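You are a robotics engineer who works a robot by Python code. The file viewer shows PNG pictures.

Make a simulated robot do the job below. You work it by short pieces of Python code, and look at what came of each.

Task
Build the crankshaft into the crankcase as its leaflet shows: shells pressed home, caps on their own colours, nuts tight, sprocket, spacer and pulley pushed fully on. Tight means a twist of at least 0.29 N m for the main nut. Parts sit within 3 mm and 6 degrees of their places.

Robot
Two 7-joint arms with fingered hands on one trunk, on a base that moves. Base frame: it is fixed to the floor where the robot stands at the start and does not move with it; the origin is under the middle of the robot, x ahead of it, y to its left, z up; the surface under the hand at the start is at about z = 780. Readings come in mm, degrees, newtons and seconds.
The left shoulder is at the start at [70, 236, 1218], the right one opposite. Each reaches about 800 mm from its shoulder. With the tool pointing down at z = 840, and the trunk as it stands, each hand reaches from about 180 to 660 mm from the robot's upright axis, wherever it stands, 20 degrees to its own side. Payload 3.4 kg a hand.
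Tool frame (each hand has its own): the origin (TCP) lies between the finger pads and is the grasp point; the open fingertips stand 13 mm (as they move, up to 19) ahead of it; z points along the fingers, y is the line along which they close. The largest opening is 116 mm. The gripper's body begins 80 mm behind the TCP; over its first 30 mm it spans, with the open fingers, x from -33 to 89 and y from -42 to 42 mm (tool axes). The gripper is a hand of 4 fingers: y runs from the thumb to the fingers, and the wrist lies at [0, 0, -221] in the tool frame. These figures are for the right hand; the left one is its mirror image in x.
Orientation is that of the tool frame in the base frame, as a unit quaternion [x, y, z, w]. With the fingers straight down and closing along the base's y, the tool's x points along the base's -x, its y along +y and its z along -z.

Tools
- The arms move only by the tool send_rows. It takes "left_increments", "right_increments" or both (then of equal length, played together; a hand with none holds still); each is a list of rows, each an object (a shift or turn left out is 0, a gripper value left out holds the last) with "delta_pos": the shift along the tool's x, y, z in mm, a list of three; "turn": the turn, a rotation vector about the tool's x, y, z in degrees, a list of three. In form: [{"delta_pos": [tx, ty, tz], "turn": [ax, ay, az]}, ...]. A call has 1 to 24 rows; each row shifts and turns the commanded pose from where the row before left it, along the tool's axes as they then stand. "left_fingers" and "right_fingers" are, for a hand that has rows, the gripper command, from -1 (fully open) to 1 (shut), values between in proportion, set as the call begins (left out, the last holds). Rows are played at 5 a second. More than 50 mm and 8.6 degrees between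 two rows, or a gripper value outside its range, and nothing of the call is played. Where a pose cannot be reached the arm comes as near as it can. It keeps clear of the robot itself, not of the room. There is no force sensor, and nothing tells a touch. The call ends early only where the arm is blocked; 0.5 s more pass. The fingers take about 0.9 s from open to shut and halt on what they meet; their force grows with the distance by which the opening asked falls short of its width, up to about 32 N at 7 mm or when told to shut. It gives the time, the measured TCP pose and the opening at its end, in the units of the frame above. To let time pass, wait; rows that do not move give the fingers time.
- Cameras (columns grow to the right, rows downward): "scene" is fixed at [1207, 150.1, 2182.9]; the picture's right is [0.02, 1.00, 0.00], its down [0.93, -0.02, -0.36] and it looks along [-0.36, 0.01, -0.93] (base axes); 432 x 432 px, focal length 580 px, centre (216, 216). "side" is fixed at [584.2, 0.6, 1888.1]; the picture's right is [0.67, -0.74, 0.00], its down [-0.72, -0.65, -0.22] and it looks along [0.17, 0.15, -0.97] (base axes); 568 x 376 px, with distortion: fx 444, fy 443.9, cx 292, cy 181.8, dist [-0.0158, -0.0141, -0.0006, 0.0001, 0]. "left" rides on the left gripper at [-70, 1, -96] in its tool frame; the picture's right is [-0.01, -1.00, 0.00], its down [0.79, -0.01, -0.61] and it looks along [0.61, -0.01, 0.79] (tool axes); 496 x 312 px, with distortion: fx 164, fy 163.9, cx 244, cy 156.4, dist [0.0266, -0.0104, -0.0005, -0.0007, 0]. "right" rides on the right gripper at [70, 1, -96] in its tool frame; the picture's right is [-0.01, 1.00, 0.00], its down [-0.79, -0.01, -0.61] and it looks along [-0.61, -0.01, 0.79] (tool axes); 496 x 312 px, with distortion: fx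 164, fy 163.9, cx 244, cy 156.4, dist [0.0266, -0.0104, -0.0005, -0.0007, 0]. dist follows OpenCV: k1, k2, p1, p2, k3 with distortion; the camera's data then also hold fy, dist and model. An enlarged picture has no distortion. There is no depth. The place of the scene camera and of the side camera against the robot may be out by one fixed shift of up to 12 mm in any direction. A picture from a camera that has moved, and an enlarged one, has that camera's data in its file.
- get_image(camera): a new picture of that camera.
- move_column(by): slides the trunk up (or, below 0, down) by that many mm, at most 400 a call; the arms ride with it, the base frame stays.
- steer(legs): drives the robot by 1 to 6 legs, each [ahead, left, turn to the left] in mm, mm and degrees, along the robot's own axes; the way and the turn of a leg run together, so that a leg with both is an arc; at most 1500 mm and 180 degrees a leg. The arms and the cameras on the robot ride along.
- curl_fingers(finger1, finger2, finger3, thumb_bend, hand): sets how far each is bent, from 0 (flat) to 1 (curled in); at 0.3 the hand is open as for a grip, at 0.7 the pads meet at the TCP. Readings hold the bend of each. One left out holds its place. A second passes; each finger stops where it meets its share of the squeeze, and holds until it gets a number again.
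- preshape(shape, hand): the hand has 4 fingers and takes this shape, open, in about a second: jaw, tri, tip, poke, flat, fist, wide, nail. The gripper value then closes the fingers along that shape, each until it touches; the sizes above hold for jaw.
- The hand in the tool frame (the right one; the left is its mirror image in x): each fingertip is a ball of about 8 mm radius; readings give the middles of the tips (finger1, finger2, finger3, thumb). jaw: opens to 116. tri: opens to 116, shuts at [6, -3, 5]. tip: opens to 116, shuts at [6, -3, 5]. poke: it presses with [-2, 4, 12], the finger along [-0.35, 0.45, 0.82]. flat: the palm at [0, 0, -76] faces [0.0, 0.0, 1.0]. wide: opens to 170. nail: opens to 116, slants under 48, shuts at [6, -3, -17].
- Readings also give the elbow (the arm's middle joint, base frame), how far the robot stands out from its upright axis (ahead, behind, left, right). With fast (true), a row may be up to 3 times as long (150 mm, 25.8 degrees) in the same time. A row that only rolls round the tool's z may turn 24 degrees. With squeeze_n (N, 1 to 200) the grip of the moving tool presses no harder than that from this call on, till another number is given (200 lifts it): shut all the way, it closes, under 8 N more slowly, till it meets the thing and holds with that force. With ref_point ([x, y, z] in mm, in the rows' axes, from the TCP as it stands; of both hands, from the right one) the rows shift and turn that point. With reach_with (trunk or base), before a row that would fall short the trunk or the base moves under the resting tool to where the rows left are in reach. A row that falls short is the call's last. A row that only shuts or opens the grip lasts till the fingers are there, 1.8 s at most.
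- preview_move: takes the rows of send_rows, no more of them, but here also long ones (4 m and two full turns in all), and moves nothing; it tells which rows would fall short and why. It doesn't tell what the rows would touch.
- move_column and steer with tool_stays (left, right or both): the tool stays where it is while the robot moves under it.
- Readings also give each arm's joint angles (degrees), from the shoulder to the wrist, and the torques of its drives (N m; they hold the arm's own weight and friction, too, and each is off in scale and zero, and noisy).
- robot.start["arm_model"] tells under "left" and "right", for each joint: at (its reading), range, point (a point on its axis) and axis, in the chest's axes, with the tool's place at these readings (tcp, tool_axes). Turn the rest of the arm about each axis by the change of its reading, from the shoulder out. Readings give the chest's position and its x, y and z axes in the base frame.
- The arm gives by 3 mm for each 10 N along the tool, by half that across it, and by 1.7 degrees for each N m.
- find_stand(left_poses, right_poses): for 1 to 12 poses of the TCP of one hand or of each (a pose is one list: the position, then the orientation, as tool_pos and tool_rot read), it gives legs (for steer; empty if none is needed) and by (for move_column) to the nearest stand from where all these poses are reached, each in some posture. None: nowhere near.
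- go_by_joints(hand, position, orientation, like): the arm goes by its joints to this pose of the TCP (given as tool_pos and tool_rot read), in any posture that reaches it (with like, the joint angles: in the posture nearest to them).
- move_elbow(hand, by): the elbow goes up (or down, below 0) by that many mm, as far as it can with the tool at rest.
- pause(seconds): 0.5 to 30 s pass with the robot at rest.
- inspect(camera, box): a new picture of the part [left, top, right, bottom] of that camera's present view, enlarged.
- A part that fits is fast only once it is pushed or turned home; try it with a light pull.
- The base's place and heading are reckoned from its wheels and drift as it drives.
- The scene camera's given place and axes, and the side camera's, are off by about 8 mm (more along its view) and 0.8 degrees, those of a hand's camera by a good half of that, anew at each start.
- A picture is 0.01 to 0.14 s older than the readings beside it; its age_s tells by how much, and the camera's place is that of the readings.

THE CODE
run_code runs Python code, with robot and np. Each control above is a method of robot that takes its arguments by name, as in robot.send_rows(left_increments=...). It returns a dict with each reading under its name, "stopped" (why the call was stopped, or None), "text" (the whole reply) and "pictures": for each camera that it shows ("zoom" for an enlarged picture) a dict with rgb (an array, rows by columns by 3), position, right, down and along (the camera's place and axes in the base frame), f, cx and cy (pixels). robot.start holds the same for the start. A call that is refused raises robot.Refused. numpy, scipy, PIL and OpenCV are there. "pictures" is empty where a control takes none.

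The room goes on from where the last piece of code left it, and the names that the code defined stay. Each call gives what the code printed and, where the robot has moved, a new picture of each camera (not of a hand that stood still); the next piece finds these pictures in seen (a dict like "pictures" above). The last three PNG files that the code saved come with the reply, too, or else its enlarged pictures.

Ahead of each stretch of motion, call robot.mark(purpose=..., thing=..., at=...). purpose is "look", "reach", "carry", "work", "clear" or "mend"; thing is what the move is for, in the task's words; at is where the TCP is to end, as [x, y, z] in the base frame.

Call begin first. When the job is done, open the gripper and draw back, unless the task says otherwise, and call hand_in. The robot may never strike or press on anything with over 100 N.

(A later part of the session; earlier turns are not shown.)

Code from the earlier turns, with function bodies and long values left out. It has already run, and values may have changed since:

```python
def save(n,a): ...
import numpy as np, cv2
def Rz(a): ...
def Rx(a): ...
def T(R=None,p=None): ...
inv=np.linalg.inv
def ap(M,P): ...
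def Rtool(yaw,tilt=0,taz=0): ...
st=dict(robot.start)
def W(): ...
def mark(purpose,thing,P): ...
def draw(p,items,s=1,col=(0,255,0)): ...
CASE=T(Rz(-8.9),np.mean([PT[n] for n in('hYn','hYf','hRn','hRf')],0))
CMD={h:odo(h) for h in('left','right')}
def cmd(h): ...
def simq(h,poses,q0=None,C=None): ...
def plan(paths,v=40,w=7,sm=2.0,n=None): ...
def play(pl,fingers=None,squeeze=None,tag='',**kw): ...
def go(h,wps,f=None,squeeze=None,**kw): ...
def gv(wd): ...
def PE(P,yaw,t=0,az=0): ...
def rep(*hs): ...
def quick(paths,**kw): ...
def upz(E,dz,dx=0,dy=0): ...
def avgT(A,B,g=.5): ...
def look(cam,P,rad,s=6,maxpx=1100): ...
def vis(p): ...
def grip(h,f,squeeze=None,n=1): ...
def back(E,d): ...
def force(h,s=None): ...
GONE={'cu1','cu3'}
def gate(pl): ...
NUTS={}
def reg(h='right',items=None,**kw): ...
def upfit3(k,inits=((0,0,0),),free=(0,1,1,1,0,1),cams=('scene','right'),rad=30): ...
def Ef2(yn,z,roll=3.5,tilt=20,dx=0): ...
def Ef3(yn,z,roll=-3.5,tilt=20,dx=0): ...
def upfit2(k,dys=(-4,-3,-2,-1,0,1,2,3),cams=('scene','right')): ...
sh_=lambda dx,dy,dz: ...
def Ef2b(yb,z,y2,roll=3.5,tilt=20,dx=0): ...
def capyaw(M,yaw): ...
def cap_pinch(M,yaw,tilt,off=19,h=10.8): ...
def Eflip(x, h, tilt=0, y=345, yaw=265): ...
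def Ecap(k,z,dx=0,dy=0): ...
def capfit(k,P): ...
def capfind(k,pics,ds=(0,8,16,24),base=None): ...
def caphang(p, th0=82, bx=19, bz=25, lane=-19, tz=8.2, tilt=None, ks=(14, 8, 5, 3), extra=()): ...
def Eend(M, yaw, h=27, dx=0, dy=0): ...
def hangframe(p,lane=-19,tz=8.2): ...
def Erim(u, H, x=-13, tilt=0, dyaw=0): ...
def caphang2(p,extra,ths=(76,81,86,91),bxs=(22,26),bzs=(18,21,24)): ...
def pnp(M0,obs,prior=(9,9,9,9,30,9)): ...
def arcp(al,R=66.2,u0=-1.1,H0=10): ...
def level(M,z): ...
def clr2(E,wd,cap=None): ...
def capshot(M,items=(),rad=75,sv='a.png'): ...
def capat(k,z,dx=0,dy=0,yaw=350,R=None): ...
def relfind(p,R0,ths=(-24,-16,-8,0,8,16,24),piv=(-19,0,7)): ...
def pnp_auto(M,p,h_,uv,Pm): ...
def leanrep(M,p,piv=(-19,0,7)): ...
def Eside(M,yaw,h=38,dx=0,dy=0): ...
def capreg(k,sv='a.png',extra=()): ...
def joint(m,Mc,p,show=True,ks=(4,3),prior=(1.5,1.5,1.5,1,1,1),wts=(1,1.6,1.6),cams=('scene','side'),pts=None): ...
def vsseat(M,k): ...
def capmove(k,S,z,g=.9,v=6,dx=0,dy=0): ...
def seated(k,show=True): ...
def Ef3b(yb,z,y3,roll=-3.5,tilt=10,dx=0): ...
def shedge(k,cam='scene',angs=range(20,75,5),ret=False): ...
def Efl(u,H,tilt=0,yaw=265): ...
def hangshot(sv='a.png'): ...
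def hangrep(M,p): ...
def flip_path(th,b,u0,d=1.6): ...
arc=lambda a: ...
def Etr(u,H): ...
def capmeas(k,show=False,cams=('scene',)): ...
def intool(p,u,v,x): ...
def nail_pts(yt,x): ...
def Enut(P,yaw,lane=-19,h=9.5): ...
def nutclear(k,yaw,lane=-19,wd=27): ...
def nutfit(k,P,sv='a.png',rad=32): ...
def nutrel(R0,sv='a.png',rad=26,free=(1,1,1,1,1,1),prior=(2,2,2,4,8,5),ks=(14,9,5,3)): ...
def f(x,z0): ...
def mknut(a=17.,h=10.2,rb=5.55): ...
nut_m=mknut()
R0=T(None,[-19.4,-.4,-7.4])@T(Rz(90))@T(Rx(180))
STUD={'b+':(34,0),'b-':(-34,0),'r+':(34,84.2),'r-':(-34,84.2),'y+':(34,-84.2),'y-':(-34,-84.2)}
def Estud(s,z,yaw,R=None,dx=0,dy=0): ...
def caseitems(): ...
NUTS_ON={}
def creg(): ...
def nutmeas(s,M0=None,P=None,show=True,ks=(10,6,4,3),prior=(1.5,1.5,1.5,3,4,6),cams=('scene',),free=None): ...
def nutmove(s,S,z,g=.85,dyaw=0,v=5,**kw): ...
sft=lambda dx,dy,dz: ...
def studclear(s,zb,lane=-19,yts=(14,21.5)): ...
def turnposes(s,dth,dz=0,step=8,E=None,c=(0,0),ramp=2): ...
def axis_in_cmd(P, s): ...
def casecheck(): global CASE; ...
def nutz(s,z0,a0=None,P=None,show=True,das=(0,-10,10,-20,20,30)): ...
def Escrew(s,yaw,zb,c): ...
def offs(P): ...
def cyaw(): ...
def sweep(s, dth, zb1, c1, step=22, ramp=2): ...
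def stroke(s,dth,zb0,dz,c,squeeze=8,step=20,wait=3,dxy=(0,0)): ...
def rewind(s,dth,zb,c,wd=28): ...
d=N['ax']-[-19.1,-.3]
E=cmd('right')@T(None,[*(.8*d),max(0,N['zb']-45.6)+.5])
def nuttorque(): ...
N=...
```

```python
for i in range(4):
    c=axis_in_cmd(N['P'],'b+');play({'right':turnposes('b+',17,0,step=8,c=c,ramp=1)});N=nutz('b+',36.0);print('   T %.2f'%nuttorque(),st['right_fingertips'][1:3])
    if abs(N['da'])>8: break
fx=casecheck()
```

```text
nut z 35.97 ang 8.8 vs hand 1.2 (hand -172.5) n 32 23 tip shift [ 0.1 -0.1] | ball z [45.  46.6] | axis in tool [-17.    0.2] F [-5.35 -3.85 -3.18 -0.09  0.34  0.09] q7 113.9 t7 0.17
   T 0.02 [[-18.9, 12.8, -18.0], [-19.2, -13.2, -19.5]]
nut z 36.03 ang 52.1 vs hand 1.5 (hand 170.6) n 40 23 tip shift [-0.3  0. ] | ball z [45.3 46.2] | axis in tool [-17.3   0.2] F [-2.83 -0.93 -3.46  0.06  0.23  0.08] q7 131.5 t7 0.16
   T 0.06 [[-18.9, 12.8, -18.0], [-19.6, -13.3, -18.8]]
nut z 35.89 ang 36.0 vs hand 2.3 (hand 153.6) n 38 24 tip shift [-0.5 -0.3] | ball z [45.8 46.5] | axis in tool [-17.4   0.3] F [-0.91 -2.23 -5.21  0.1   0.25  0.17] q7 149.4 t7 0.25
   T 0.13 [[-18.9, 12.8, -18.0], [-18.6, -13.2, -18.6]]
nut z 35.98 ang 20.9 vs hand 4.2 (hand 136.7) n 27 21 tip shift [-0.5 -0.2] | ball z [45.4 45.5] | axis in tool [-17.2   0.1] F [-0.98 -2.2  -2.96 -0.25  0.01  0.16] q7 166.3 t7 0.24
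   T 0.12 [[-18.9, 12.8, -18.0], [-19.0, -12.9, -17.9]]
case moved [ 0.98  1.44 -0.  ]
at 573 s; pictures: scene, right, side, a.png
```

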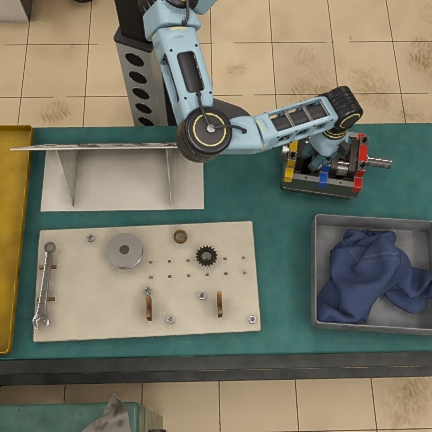

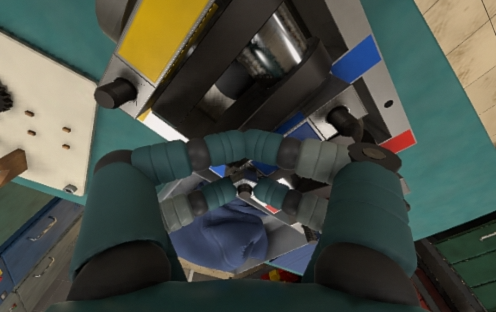

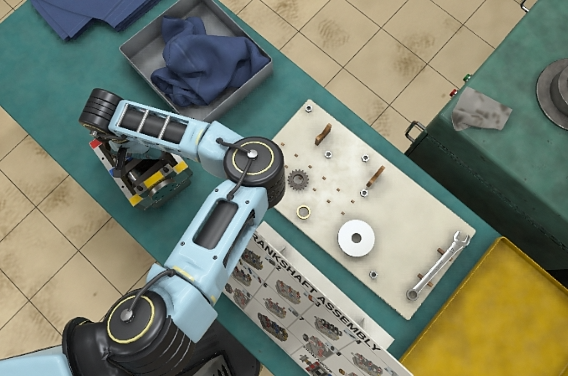

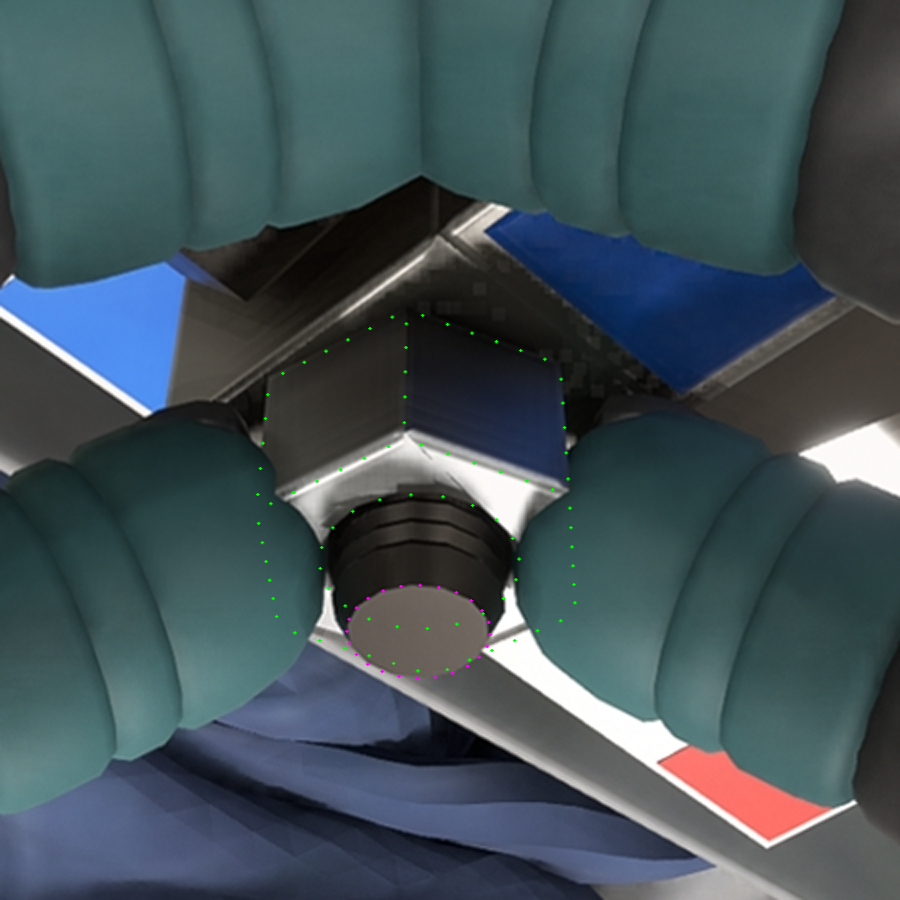

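```python
Ec=cmd('right');play({'right':[Ec]*3+sweep('b+',120+N['da'],45.9,np.array([.2,-1.2,-.3]),24)},{'right':gv(28)},fast=True);N=nutz('b+',36,show=False);print(offs(N['P']))
d=N['ax']-[-19.1,-.3];print(d)
E=cmd('right')@T(None,[*d,max(0,N['zb']-45.6)+.3]);play({'right':[E]*6},{'right':1},200);print(st['right_fingertips'],st['right_grip_width'])
N=nutz('b+',36);print('   T %.2f'%nuttorque())
for i in range(5):
    c=axis_in_cmd(N['P'],'b+');play({'right':turnposes('b+',15,0,step=8,c=c,ramp=1)});N=nutz('b+',36.0);print('   T %.2f'%nuttorque(),st['right_fingertips'][1:3])
    if abs(N['da'])>12: break
fx=casecheck()
```

```text
nut z 35.82 ang 21.2 vs hand 0.5 (hand -99.3) n 56 24 tip shift [ 0.1 -0.1] | ball z [45.  45.1] | axis in tool [-18.3   0.1] F [ 0.53  0.3   0.05  0.06 -0.23 -0.01] q7 37.2 t7 0.07
[ 0.82 -1.84 -0.48]
[0.81 0.43]
[[19.1, 5.4, -21.5], [-18.4, 13.4, -18.5], [-18.8, -13.3, -18.3], [19.2, -4.0, -20.9]] 3.5
nut z 35.95 ang 21.0 vs hand 0.4 (hand -99.4) n 25 23 tip shift [ 0.2 -0.2] | ball z [45.2 45. ] | axis in tool [-18.8   0.4] F [ 0.28  0.98 -2.73 -0.01  0.04  0.02] q7 37.3 t7 0.1
   T 0.04
nut z 35.94 ang 11.8 vs hand 5.9 (hand -114.1) n 28 24 tip shift [ 0.3 -0.3] | ball z [45.4 45. ] | axis in tool [-18.9   0.4] F [ 1.26  3.25 -2.11  0.2  -0.26  0.23] q7 52.4 t7 0.31
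   T 0.29 [[-18.4, 13.4, -18.5], [-18.8, -13.3, -18.3]]
nut z 35.72 ang 58.4 vs hand 7.2 (hand -128.8) n 27 20 tip shift [-0.  -0.2] | ball z [45.6 45.4] | axis in tool [-19.3   0.6] F [ 2.08  1.05 -3.46 -0.03  0.12  0.32] q7 67.7 t7 0.4
   T 0.34 [[-18.4, 13.4, -18.5], [-18.8, -13.3, -18.3]]
nut z 35.67 ang 59.0 vs hand 22.8 (hand -143.7) n 34 20 tip shift [-0.3 -0.3] | ball z [51.6 51.7] | axis in tool [-19.1   0.6] F [ 3.01  2.88  5.89  0.23 -0.28  0.21] q7 83.8 t7 0.29
   T 0.26 [[-19.1, 13.4, -18.8], [-19.5, -11.0, -18.9]]
case moved [-1.35 -0.51 -0.7 ]
at 584 s; pictures: scene, right, side, a.png
```

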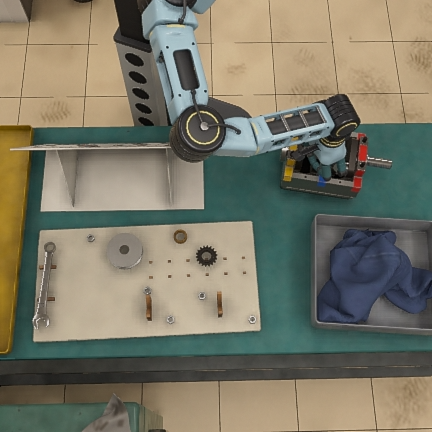

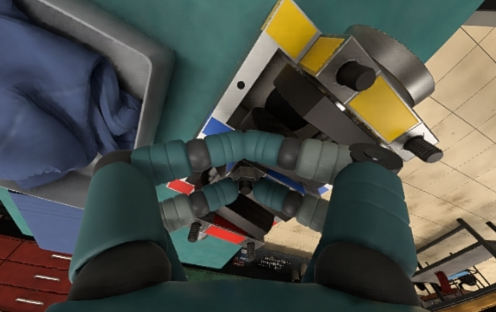

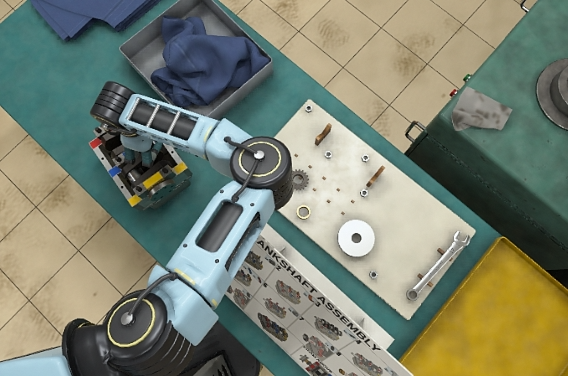

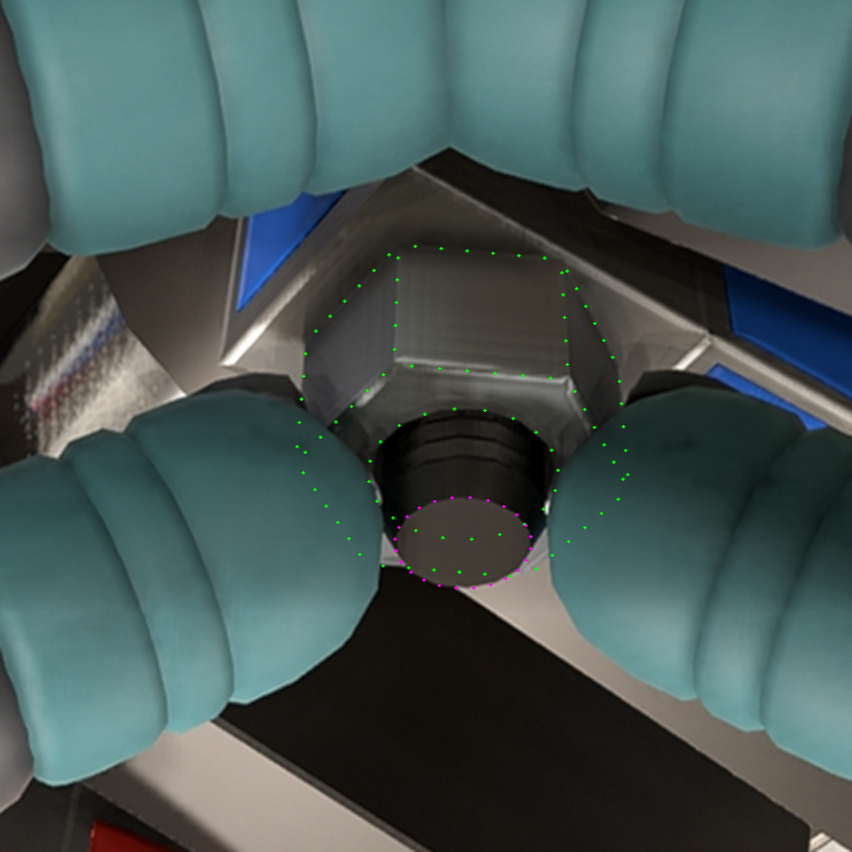

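```python
Ec=cmd('right');play({'right':[Ec]*3+sweep('b+',N['da'],45.9,np.array([.2,-1.0,-.3]),12)},{'right':gv(28)},fast=True);N=nutz('b+',35.8,show=False);print(offs(N['P']))
d=N['ax']-[-19.1,-.3];print(d)
E=cmd('right')@T(None,[*d,max(0,N['zb']-45.6)+.3]);E2=E@T(None,[0,0,3.2]);play({'right':[E]*3+[avgT(E,E2,.5),E2,E2]},{'right':1},200);print(st['right_fingertips'],st['right_grip_width'])
N=nutz('b+',35.8);print('   T %.2f'%nuttorque())
for i in range(3):
    c=axis_in_cmd(N['P'],'b+');play({'right':turnposes('b+',12,0,step=8,c=c,ramp=1)});N=nutz('b+',35.8);t=nuttorque();print('   T %.2f'%t,st['right_fingertips'][1:3])
    if abs(N['da'])>20 or t>.52 or N['zb']>48: break
fx=casecheck()
```

```text
nut z 35.79 ang 0.2 vs hand 1.1 (hand -120.9) n 53 18 tip shift [-0.  -0.3] | ball z [46.6 47.1] | axis in tool [-17.6  -0.1] F [-0.61 -1.03 -0.13 -0.31  0.18 -0.06] q7 60.7 t7 0.02
[ 1.24 -2.2  -1.14]
[1.46 0.22]
[[18.7, 4.5, -20.3], [-19.3, 12.5, -18.9], [-18.8, -12.5, -20.3], [19.7, -3.6, -19.7]] 3.2
nut z 35.76 ang 0.3 vs hand 1.3 (hand -121.0) n 25 17 tip shift [ 0.2 -0.2] | ball z [43.9 45.2] | axis in tool [-18.7  -0. ] F [-1.02 -1.33  4.38 -0.25  0.26  0.01] q7 60.4 t7 0.09
   T -0.01
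nut z 35.72 ang 57.6 vs hand 9.4 (hand -131.7) n 30 23 tip shift [ 0.1 -0.3] | ball z [44.1 43.7] | axis in tool [-18.9   0.2] F [ 0.28  0.92  1.56  0.08 -0.05  0.4 ] q7 72.9 t7 0.48
   T 0.42 [[-19.3, 12.5, -18.9], [-19.0, -12.8, -18.5]]
nut z 35.75 ang 59.3 vs hand 23.1 (hand -143.8) n 31 22 tip shift [-0.  -0.2] | ball z [44.5 44.4] | axis in tool [-23.5   0.5] F [-8.06 -1.63  2.45  0.17 -0.15  0.11] q7 86.0 t7 0.19
   T 0.08 [[-18.4, 12.5, -19.7], [-19.4, -11.9, -19.4]]
case moved [-1.14  0.62 -1.27]
at 593 s; pictures: scene, right, side, a.png
```

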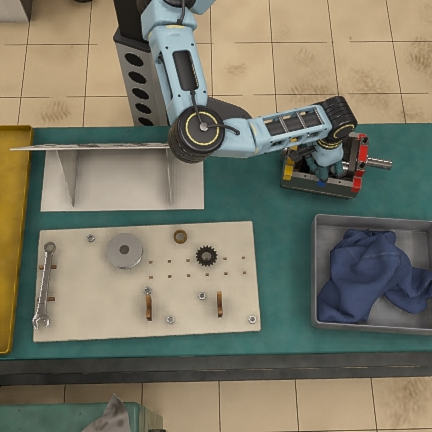

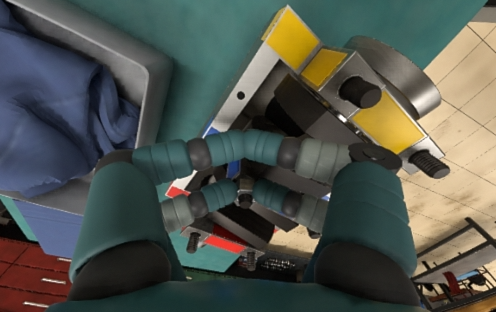

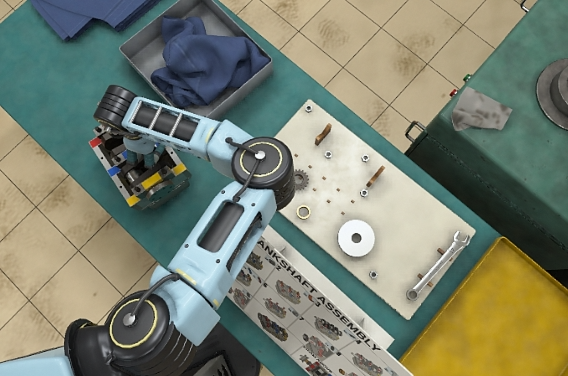

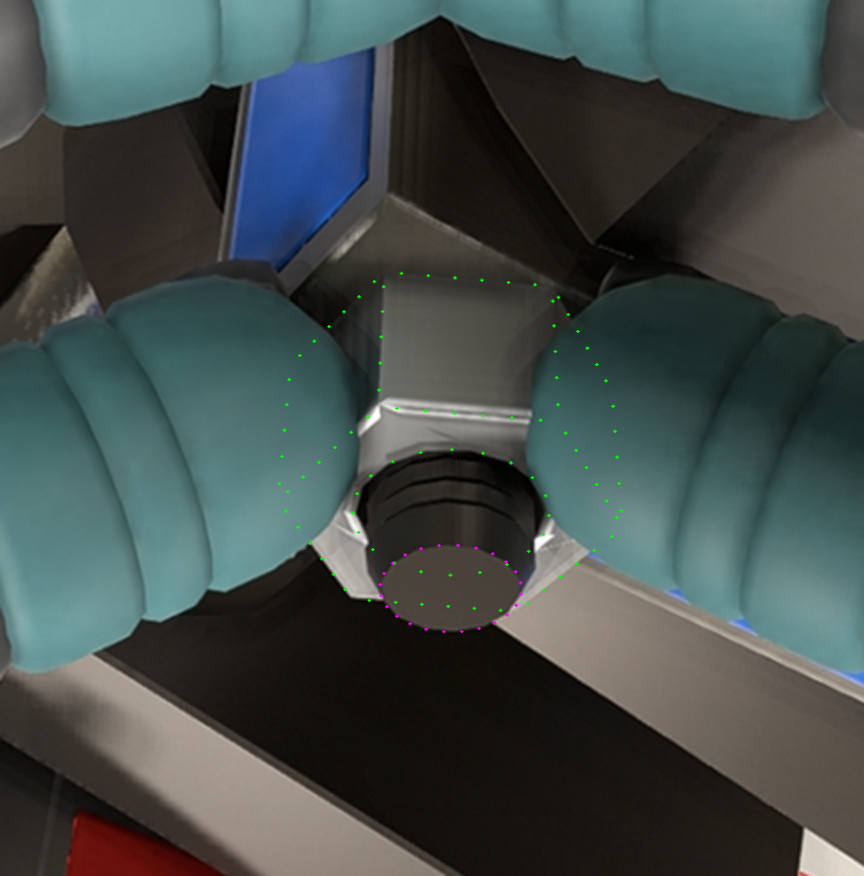

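```python
NUTS_ON['b+']=59.3
Ec=cmd('right');mark('clear','main nut',upz(Ec,50)[:3,3])
G=Enut(NUTS['n4'][:3,3],173)
pl=plan({'right':[(upz(Ec,18),9),(upz(Ec,50,10,-10),22)]},sm=1);pl['right']=[Ec,Ec]+pl['right'][:4];play(pl,{'right':gv(27)})
pl=quick({'right':[(PE([740,300,985],205),40),(upz(G,95),35),(upz(G,16),16)]},w=7,sm=1.8);assert gate(pl);mark('reach','main nut',G[:3,3]);play(pl,squeeze=5);rep('right')
P96=reg(ks=(18,10,6,4,3));M=nutfit('n4',P96);fx=casecheck()
q=look('scene',ap(CASE,[34,0,42]),30);save('b.png',draw(q,[(nut_m,CASE@T(Rz(59.3),[34,0,35.9]))],5))
```

```text
right 19 rows; min leaf 175 max err 0.0 end [ 44  80 -99  55 -58  43  37] [ 668.   45. 1232.] margin [105  50  48  37  61  33  88]
right [867.72 136.37 799.44] yaw 173.3 tilt 0.2 az 55 w 26.9 q [  47   80 -102   56  -58   42   38] elbow [ 667.   46. 1237.] leaf 176 lag [-2.48  1.52 -0.94  0.07 -0.14 -0.32] t 600.3 cz 1289.9
shot [-0.18 -0.74 -0.11  0.17 -0.11 -0.07] 179 0.36 pegs ['h1', 'g1', 'h2', 'g2', 'h5'] [-1.6 -0.   0.5 -2.8  1.  -1.1 -1.2 -1.9 -2.7 -3.9]
[868.48 136.46 799.56] yaw 173.4 tilt 0.3 az 39 | read [867.72 136.37 799.44] yaw 173.3 tilt 0.2 az 55 | cmd [868.93 133.73 798.5 ] yaw 173.0 tilt 0.0 az -99
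nut change [-0.  -0.3  0.   0.   0.   0.9] in tool [-16.   -0.8   9.6  -0.4   0.  -90.5]
case moved [-1.39  0.25  0.18]
at 600 s; pictures: scene, right, side, a.png, b.png
```

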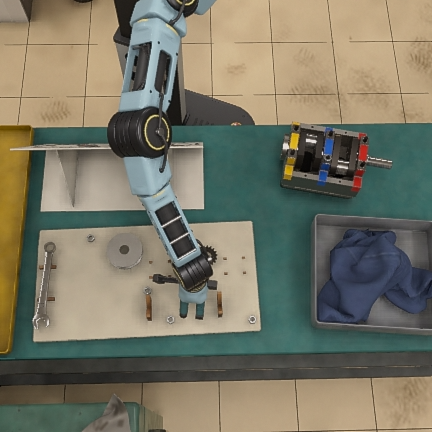

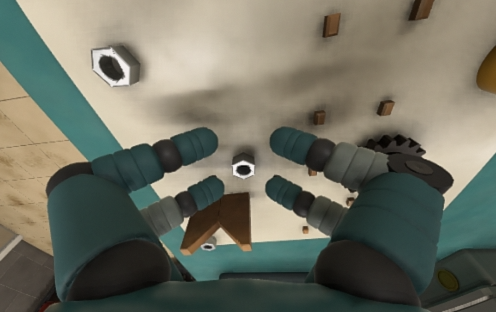

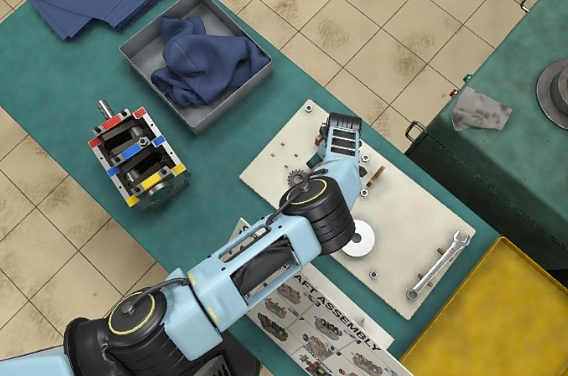

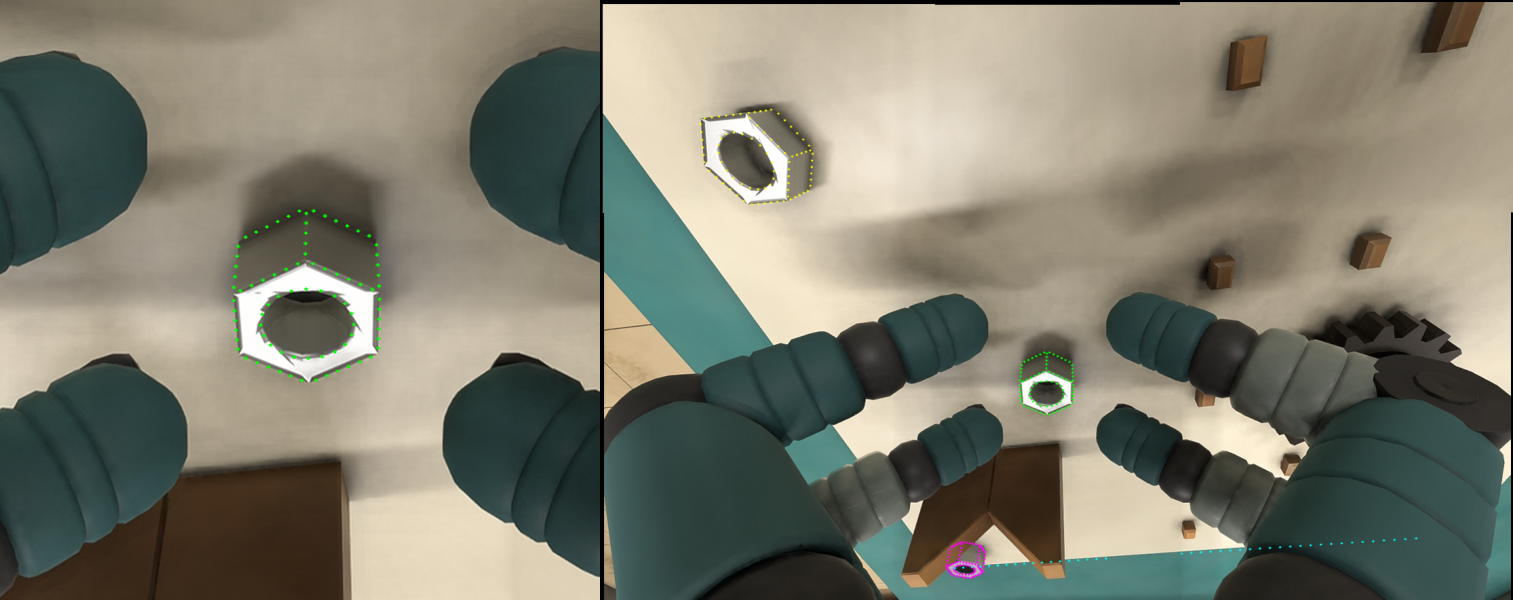

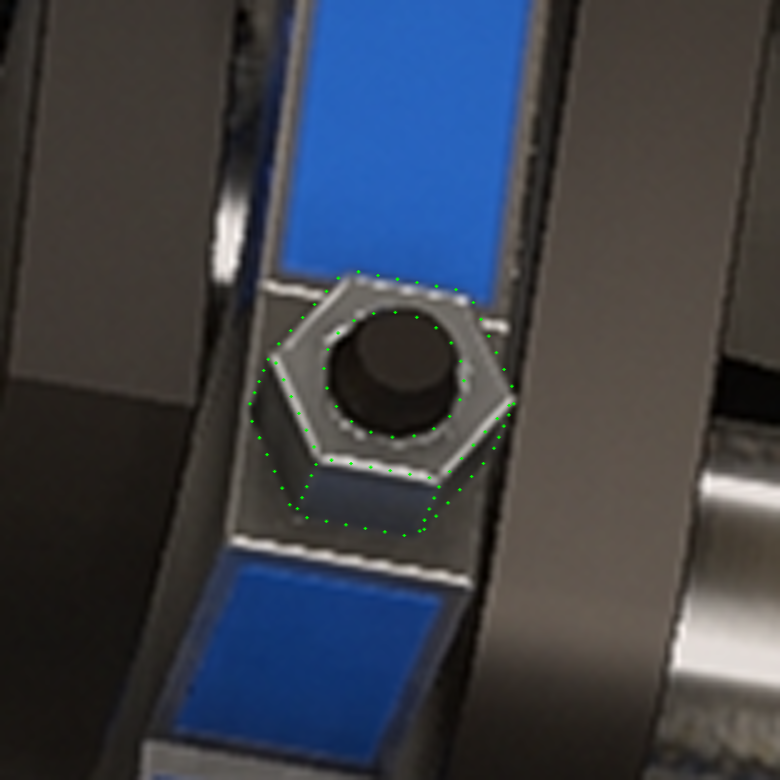

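```python
def picknut(k,M,P,lane=-19.2,tilt=0):
    R=inv(vis(P))@M;d=R[:3,3]-[lane,-.4,-7.5];a=(np.degrees(np.arctan2(R[1,0],R[0,0]))+0)%60-30;print('move',d.round(1),'turn %.1f'%a)
    E=cmd('right');G=E@T(None,[lane,0,0])@T(Rz(a),d*[.85,.85,1]+[0,0,.3])@T(None,[-lane,0,0])
    go('right',[(back(G,6),7),(G,3)],sm=.6)
    R0=T(None,[lane,-.4,-7.6])@T(Rz(90))@T(Rx(180));q,R=nutrel(R0,'a.png',prior=(1.5,2,.5,1,1,5),free=(1,1,0,0,0,1),rad=22);print(force('right').round(1))
    assert abs(R[0,3]-lane)<2.6 and abs(R[1,3])<3
    grip('right',1,squeeze=5,n=3);print(st['right_fingertips'])
    GONE.add(k);Ec=cmd('right');go('right',[upz(Ec,32)],v=8,sm=.6)
    q,R=nutrel(R,'a.png',prior=(.6,2,.6,4,8,5),rad=22);return R
mark('carry','main nut',ap(CASE,[-34,0,50]))
R=picknut('n4',M,P96)
```

```text
move [ 3.2 -0.4 17.1] turn -0.5
nut in tool [-20.2   0.3  -7.6] axis [ 0. -0. -1.] n 50
[-0.6 -0.9  0.4 -0.3  0.2  0. ]
[[19.0, 6.1, -18.0], [-18.9, 14.5, -17.8], [-18.8, -14.0, -18.1], [18.6, -5.8, -17.7]]
nut in tool [-20.4   0.2  -8.1] axis [-0.05 -0.   -1.  ] n 55
at 605 s; pictures: scene, right, side, a.png
```

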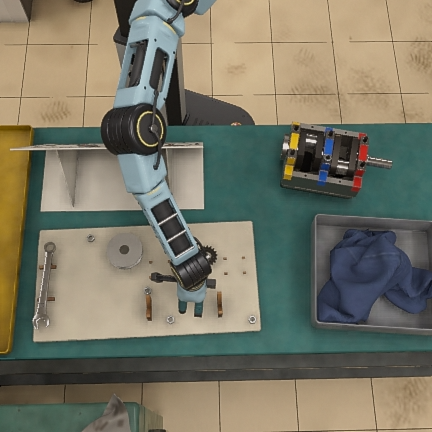

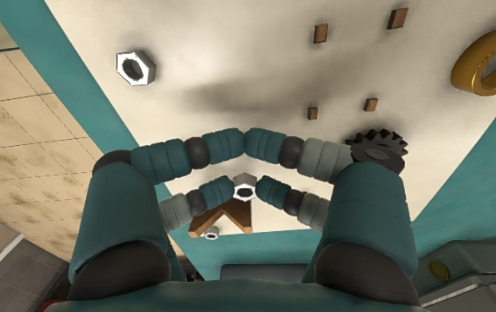

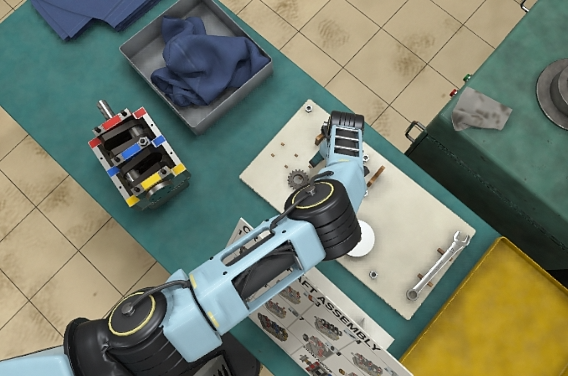

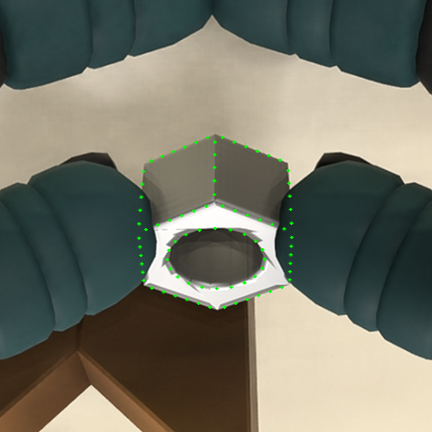

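```python
NREL=T(R0[:3,:3],R[:3,3]*[1,1,0]+[0,0,-8.1])
def wyaw(E): return np.degrees(np.arctan2(E[1,1],E[0,1]))
def carrynut(s,y0,via,z=56,q7=-164,yf=460):
    Ec=cmd('right')
    for it in range(2):
        pts=[ap(Ec,[0,0,0])+[-3,3,45]]+via+[Estud(s,z+22,yf)[:3,3]];Ls=np.r_[0,np.cumsum(np.linalg.norm(np.diff(pts,axis=0),axis=1))];wp=[(PE(pts[0],y0),16,14)]
        for u in np.linspace(0,1,7)[1:]:
            wp.append((PE([np.interp(u*Ls[-1],Ls,np.array(pts)[:,j]) for j in range(3)],y0+(yf-y0)*u),36,14))
        wp.append((Estud(s,z,yf),9,14));pl=plan({'right':wp},sm=1.8);sq=simq('right',pl['right'])
        if it==0: yf+=sq[-1][0][6]-q7
    print('yaw',round(yf),len(sq),'rows leaf',round(min(x[3] for x in sq)),'err',round(max(x[2] for x in sq),1),'q7',[int(x[0][6]) for x in sq][::3],np.round(sq[-1][0]))
    assert min(x[3] for x in sq)>70 and max(x[2] for x in sq)<1
    play(pl,fast=True);rep('right')
carrynut('b-',173,[[770,280,965],[620,420,990]])
S,R,P=nutmeas('b-')
```

```text
yaw 470 29 rows leaf 186 err 0.0 q7 [39, 42, 19, -9, -38, -67, -97, -127, -157, -163] [  71.   48.  -88.  105. -106.   81. -164.]
right [493.21 465.33 947.89] yaw 110.2 tilt 0.3 az -31 w 2.7 q [  70   48  -87  105 -107   82 -164] elbow [ 645.  207. 1221.] leaf 185 lag [-2.23  0.3   0.09  0.2  -0.16 -0.06] t 612.6 cz 1290.7
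nut vs stud [ 0.83  2.04 56.58] axis [3.2 1.4] ang 122.8 | in tool [-20.3   0.3  -7.9] [-3.8 -0.6] [62, 47] F [ 0.   -1.11  0.65 -0.3   0.05  0.04] q7 -163.9
at 613 s; pictures: scene, right, side, a.png
```

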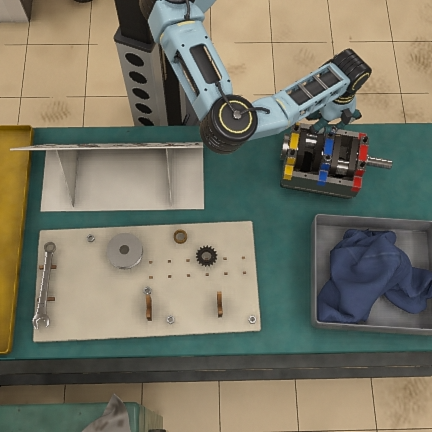

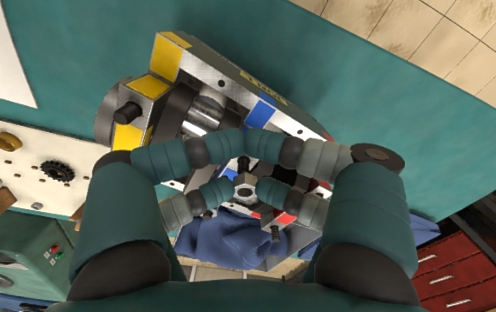

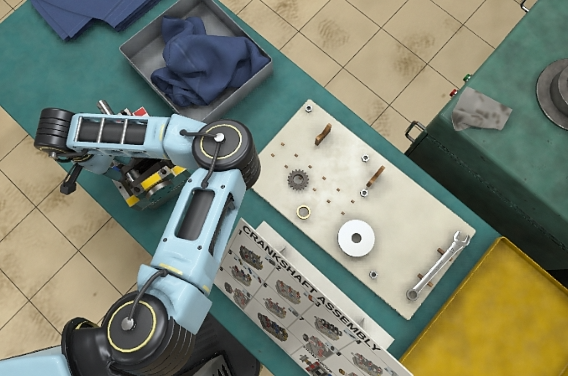

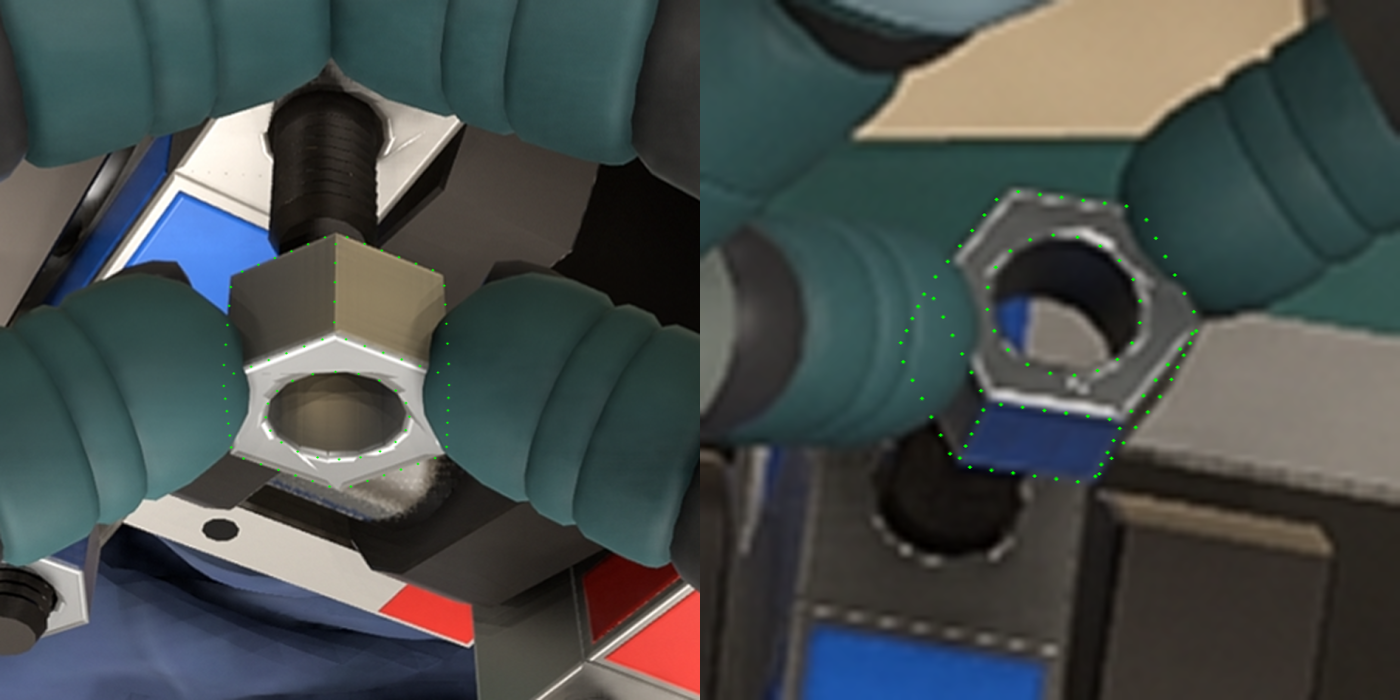

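```python
def placenut(s,S,R):
    global NREL
    NREL=R.copy();nutmove(s,S,52.6,g=.95,v=3);S,R,P=nutmeas(s,show=False)
    e=S[:2,3];assert np.abs(e).max()<1.6
    So=CASE@T(None,[*STUD[s],0]);E=cmd('right');sf=lambda d:So@T(None,d)@inv(So)@E
    go('right',[(sf([*(-.9*e),min(0,52-S[2,3])]),1.2),(sf([*(-.9*e),46-S[2,3]]),3)],sm=.3);S,R,P=nutmeas(s,show=False)
    assert S[2,3]<47.5
    nutmove(s,S,38.8,g=.6,v=3.5);S,R,P=nutmeas(s);assert S[2,3]<41
    return S,R,P
S,R,P=placenut('b-',S,R)
```

```text
nut vs stud [-1.43 -0.11 53.29] axis [3.2 1.7] ang 122.3 | in tool [-20.4   0.2  -7.8] [-3.9 -0.5] [59, 49] F [ 0.1  -0.5   0.53 -0.18  0.01  0.03] q7 -163.4
nut vs stud [ 0.37  0.17 46.77] axis [5.1 2.9] ang 122.0 | in tool [-20.    0.1  -7.7] [-6.1 -0.4] [61, 47] F [-0.    1.    0.83  0.17 -0.07 -0.01] q7 -163.9
nut vs stud [-0.12 -0.03 40.27] axis [1.1 0.4] ang 122.2 | in tool [-20.5   0.2  -8.8] [-1.4 -0.4] [59, 45] F [-0.67  0.42  4.35  0.18 -0.08 -0.04] q7 -163.9
at 616 s; pictures: scene, right, side, a.png
```

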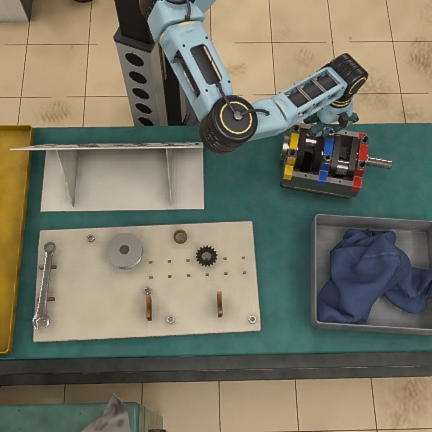

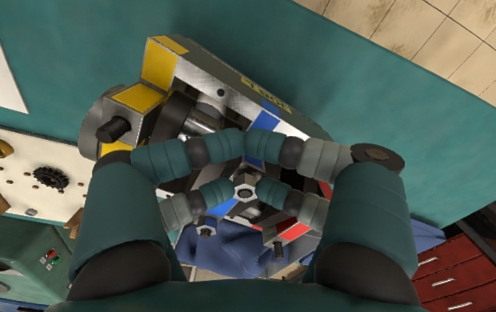

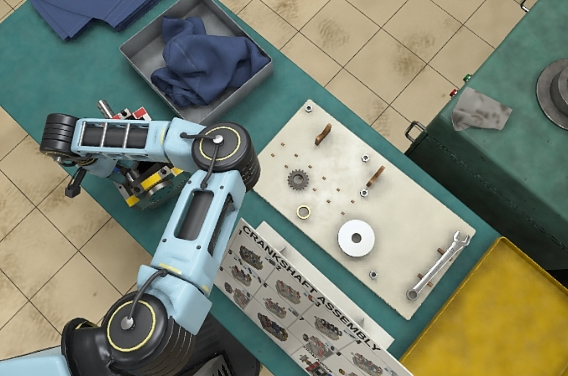

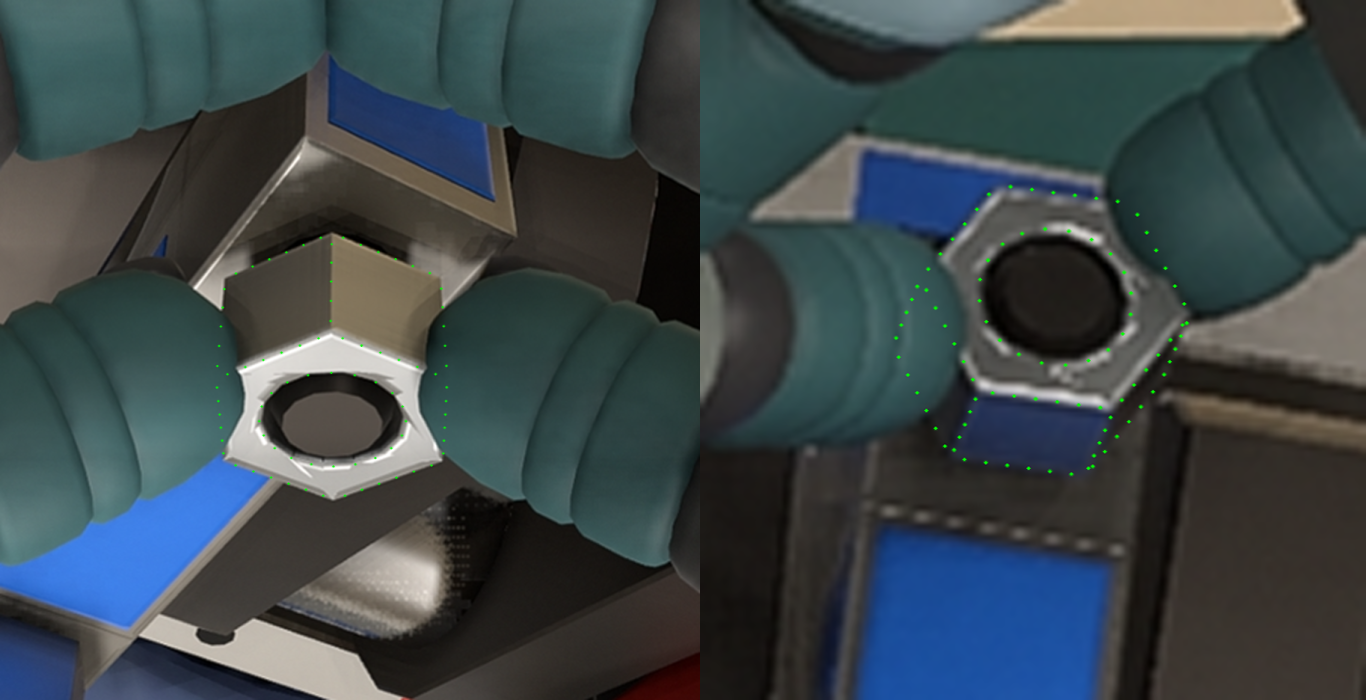

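```python
AX=19.7
def Escrew(s,yaw,zb,c): return CASE@T(None,c)@T(Rtool(yaw),[*STUD[s],zb])@T(None,[AX,0.3,17.6])
def cfromcmd(s,zb=None):
    p_=ap(inv(CASE)@cmd('right'),[-AX,-.3,-17.6]);return np.r_[p_[:2]-STUD[s],0],p_[2]
def track(N,dth):
    # how far the nut went: the count of flats nearest to the hand's turn, less a little slip
    global TOT,ANG
    d=(ANG-N['a'])%60;k=np.round((dth-12-d)/60);TOT+=d+60*k;ANG=N['a'];print('   total %.0f  expected z %.2f'%(TOT,40.3-TOT/240))
def back_to_flats(N,want=400):
    q7=st['right_joint angles'][6];k=np.floor((min(want,q7+167)-N['da'])/60);return N['da']+60*k
def rundown(s,P,a0,n=3):
    global TOT,ANG,CW
    TOT=0;ANG=a0;mark('work','main nut',cmd('right')[:3,3])
    E=vis(P);ax=ap(inv(E)@CASE,[*STUD[s],45])[:2];CW=np.r_[offs(P)[:2],0]+np.r_[(inv(CASE)@E)[:2,0]*(19.1-AX),0];print('c',CW.round(1))
    dth=164-st['right_joint angles'][6];_,zb=cfromcmd(s)
    play({'right':sweep(s,-dth,zb-.9,CW,16)},squeeze=10,fast=True);N=nutz(s,39,show=False);track(N,dth)
    for i in range(n-1): N=restroke(s,N)
    return N
def restroke(s,N):
    global CW
    zb=max(46.1,N['z']+8.2);rewind(s,back_to_flats(N),zb,CW);N=nutz(s,N['z'],show=False)
    d=N['ax']-[-18.6,-.3];assert np.abs(d).max()<3.2,d
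    dth=min(165-st['right_joint angles'][6],985-TOT);dz=np.clip(zb-N['zb'],-1.5,1.5)*.6
    E=cmd('right')@T(None,[*(.8*d),-dz]);CM=CMD['right'].copy();CMD['right']=inv(W())@E;c,z0=cfromcmd(s);CW=(CW+c)/2
    ps=sweep(s,-dth,z0-min(1.1,zb-45.7),CW,16);CMD['right']=CM
    play({'right':[E]*3+ps},{'right':1},10,fast=True);N=nutz(s,N['z']-1.3);track(N,dth);return N
N=rundown('b-',P,122.2);fx=casecheck()
```

```text
c [ 1.  -1.5  0. ]
nut z 39.01 ang 37.0 vs hand 3.1 (hand 153.9) n 63 24 tip shift [-0.3  0.2] | ball z [48.7 48.6] | axis in tool [-19.7  -0.2] F [-3.57  1.8  -0.72  0.08 -0.09  0.03] q7 156.1 t7 0.11
   total 325  expected z 38.95
nut z 39.03 ang 36.9 vs hand -0.2 (hand 97.1) n 76 23 tip shift [ 0.  -0.2] | ball z [49.  48.6] | axis in tool [-18.8  -0.3] F [-0.56  0.11 -0.12  0.12  0.19 -0.02] q7 -140.1 t7 0.06
nut z 37.73 ang 36.0 vs hand 4.1 (hand 152.0) n 55 24 tip shift [-0.3  0.1] | ball z [47.6 47.8] | axis in tool [-19.2   0.2] F [-1.76 -0.01 -1.4   0.02  0.1   0.06] q7 158.2 t7 0.14
   total 626  expected z 37.69
nut z 37.72 ang 36.0 vs hand -0.4 (hand 96.3) n 70 24 tip shift [ 0.1 -0.2] | ball z [48.8 49.6] | axis in tool [-19.2   0.2] F [ 0.67  0.32 -0.54  0.2  -0.12 -0.01] q7 -139.2 t7 0.07
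nut z 36.51 ang 42.0 vs hand 10.3 (hand 151.7) n 58 23 tip shift [-0.1  0. ] | ball z [46.9 46.5] | axis in tool [-19.5  -0.5] F [ 1.12 -3.95 -1.8  -0.19 -0.13  0.1 ] q7 158.7 t7 0.18
   total 920  expected z 36.47
case moved [ 0.04  0.03 -0.  ]
at 644 s; pictures: scene, right, side, a.png
```

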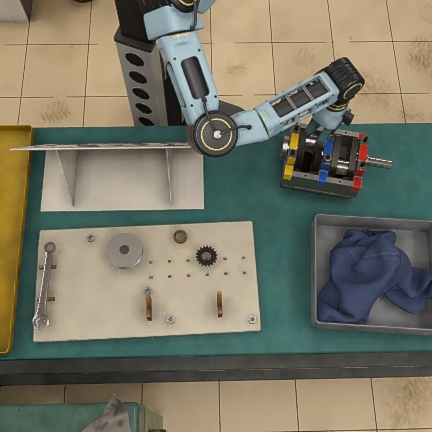

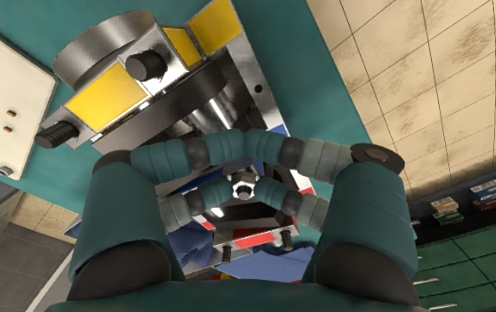

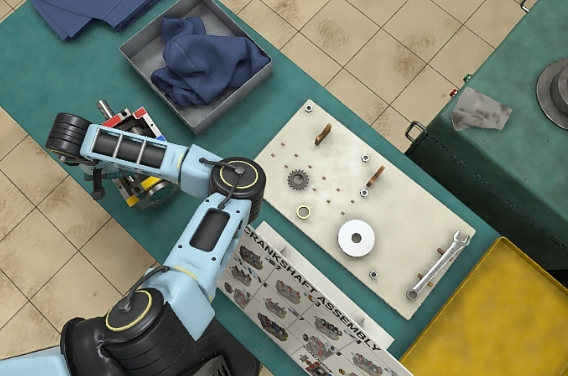

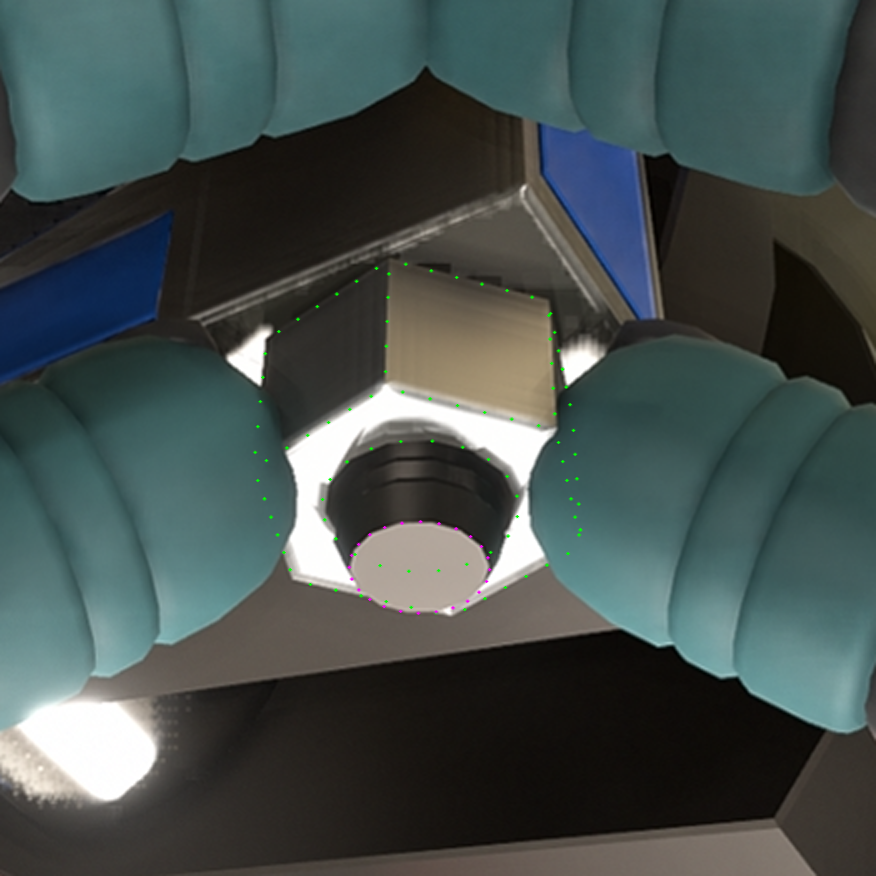

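```python
def tighten(s,N,stop=1128):
    global CW
    rem=stop-TOT;rewind(s,back_to_flats(N,rem+85),46.0,CW);N=nutz(s,N['z'],show=False)
    d=N['ax']-[-18.9,-.3];assert np.abs(d).max()<3.2,d
    E=cmd('right')@T(None,[*(.85*d),max(0,N['zb']-45.5)]);E2=E@T(None,[0,0,1.6]);CM=CMD['right'].copy();CMD['right']=inv(W())@E2;c,z0=cfromcmd(s);CW=(CW+c)/2
    dth=rem-32;ps=sweep(s,-dth,z0-.8,CW,12);CMD['right']=CM
    play({'right':[E]*3+[avgT(E,E2,.5),E2]+ps},{'right':1},200,fast=True);N=nutz(s,35.9,show=False);track(N,dth);print('   T %.2f'%nuttorque())
    return finish(s,N)
def finish(s,N,steps=(24,12,8,8,8)):
    for dth in steps:
        if st['right_joint angles'][6]+dth>170: print('wrist at its end');break
        c=axis_in_cmd(N['P'],s);fz=force('right')[2];dz=-np.clip((4-fz)/2.5,0,1.5)
        a_=N['a'];play({'right':turnposes(s,dth,dz,step=8,c=c,ramp=1)});N=nutz(s,35.8);track(N,dth);t=nuttorque();adv=(a_-N['a']+20)%60-20;print('   T %.2f adv %.1f'%(t,adv))
        if (t>.36 and adv<dth*.6) or abs(N['da'])>14 or N['zb']>48: break
    return N
N=tighten('b-',N);fx=casecheck()
```

```text
nut z 36.38 ang 41.6 vs hand -0.9 (hand 42.6) n 68 21 tip shift [-0.4 -0.3] | ball z [49.3 47.7] | axis in tool [-18.4  -1.1] F [ 0.35 -0.88 -0.74 -0.11 -0.07 -0.03] q7 -89.3 t7 0.05
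nut z 35.76 ang 49.1 vs hand 2.6 (hand -133.4) n 25 17 tip shift [-0.   0.1] | ball z [44.4 45.2] | axis in tool [-18.4  -0.2] F [3.61 2.82 2.27 0.17 0.29 0.12] q7 83.0 t7 0.2
   total 1093  expected z 35.75
   T 0.17
nut z 35.67 ang 30.8 vs hand 8.1 (hand -157.2) n 29 15 tip shift [-0.  0.] | ball z [44.5 45.2] | axis in tool [-18.7  -0. ] F [5.03 1.37 5.35 0.05 0.11 0.28] q7 107.3 t7 0.36
   total 1111  expected z 35.67
   T 0.30 adv 18.3
nut z 35.63 ang 23.6 vs hand 12.7 (hand -169.1) n 35 23 tip shift [-0.2  0.1] | ball z [44.8 45.5] | axis in tool [-19.    0.2] F [ 4.   -0.48  2.57  0.14 -0.26  0.46] q7 119.1 t7 0.54
   total 1119  expected z 35.64
   T 0.45 adv 7.2
nut z 35.66 ang 23.8 vs hand 21.4 (hand -177.5) n 29 20 tip shift [-0.2  0.3] | ball z [44.5 45.7] | axis in tool [-23.4   0.8] F [-5.22 -1.01  4.6  -0.06 -0.19  0.15] q7 127.9 t7 0.23
   total 1118  expected z 35.64
   T 0.13 adv -0.2
case moved [ 0.1   0.17 -0.06]
at 657 s; pictures: scene, right, side, a.png
```

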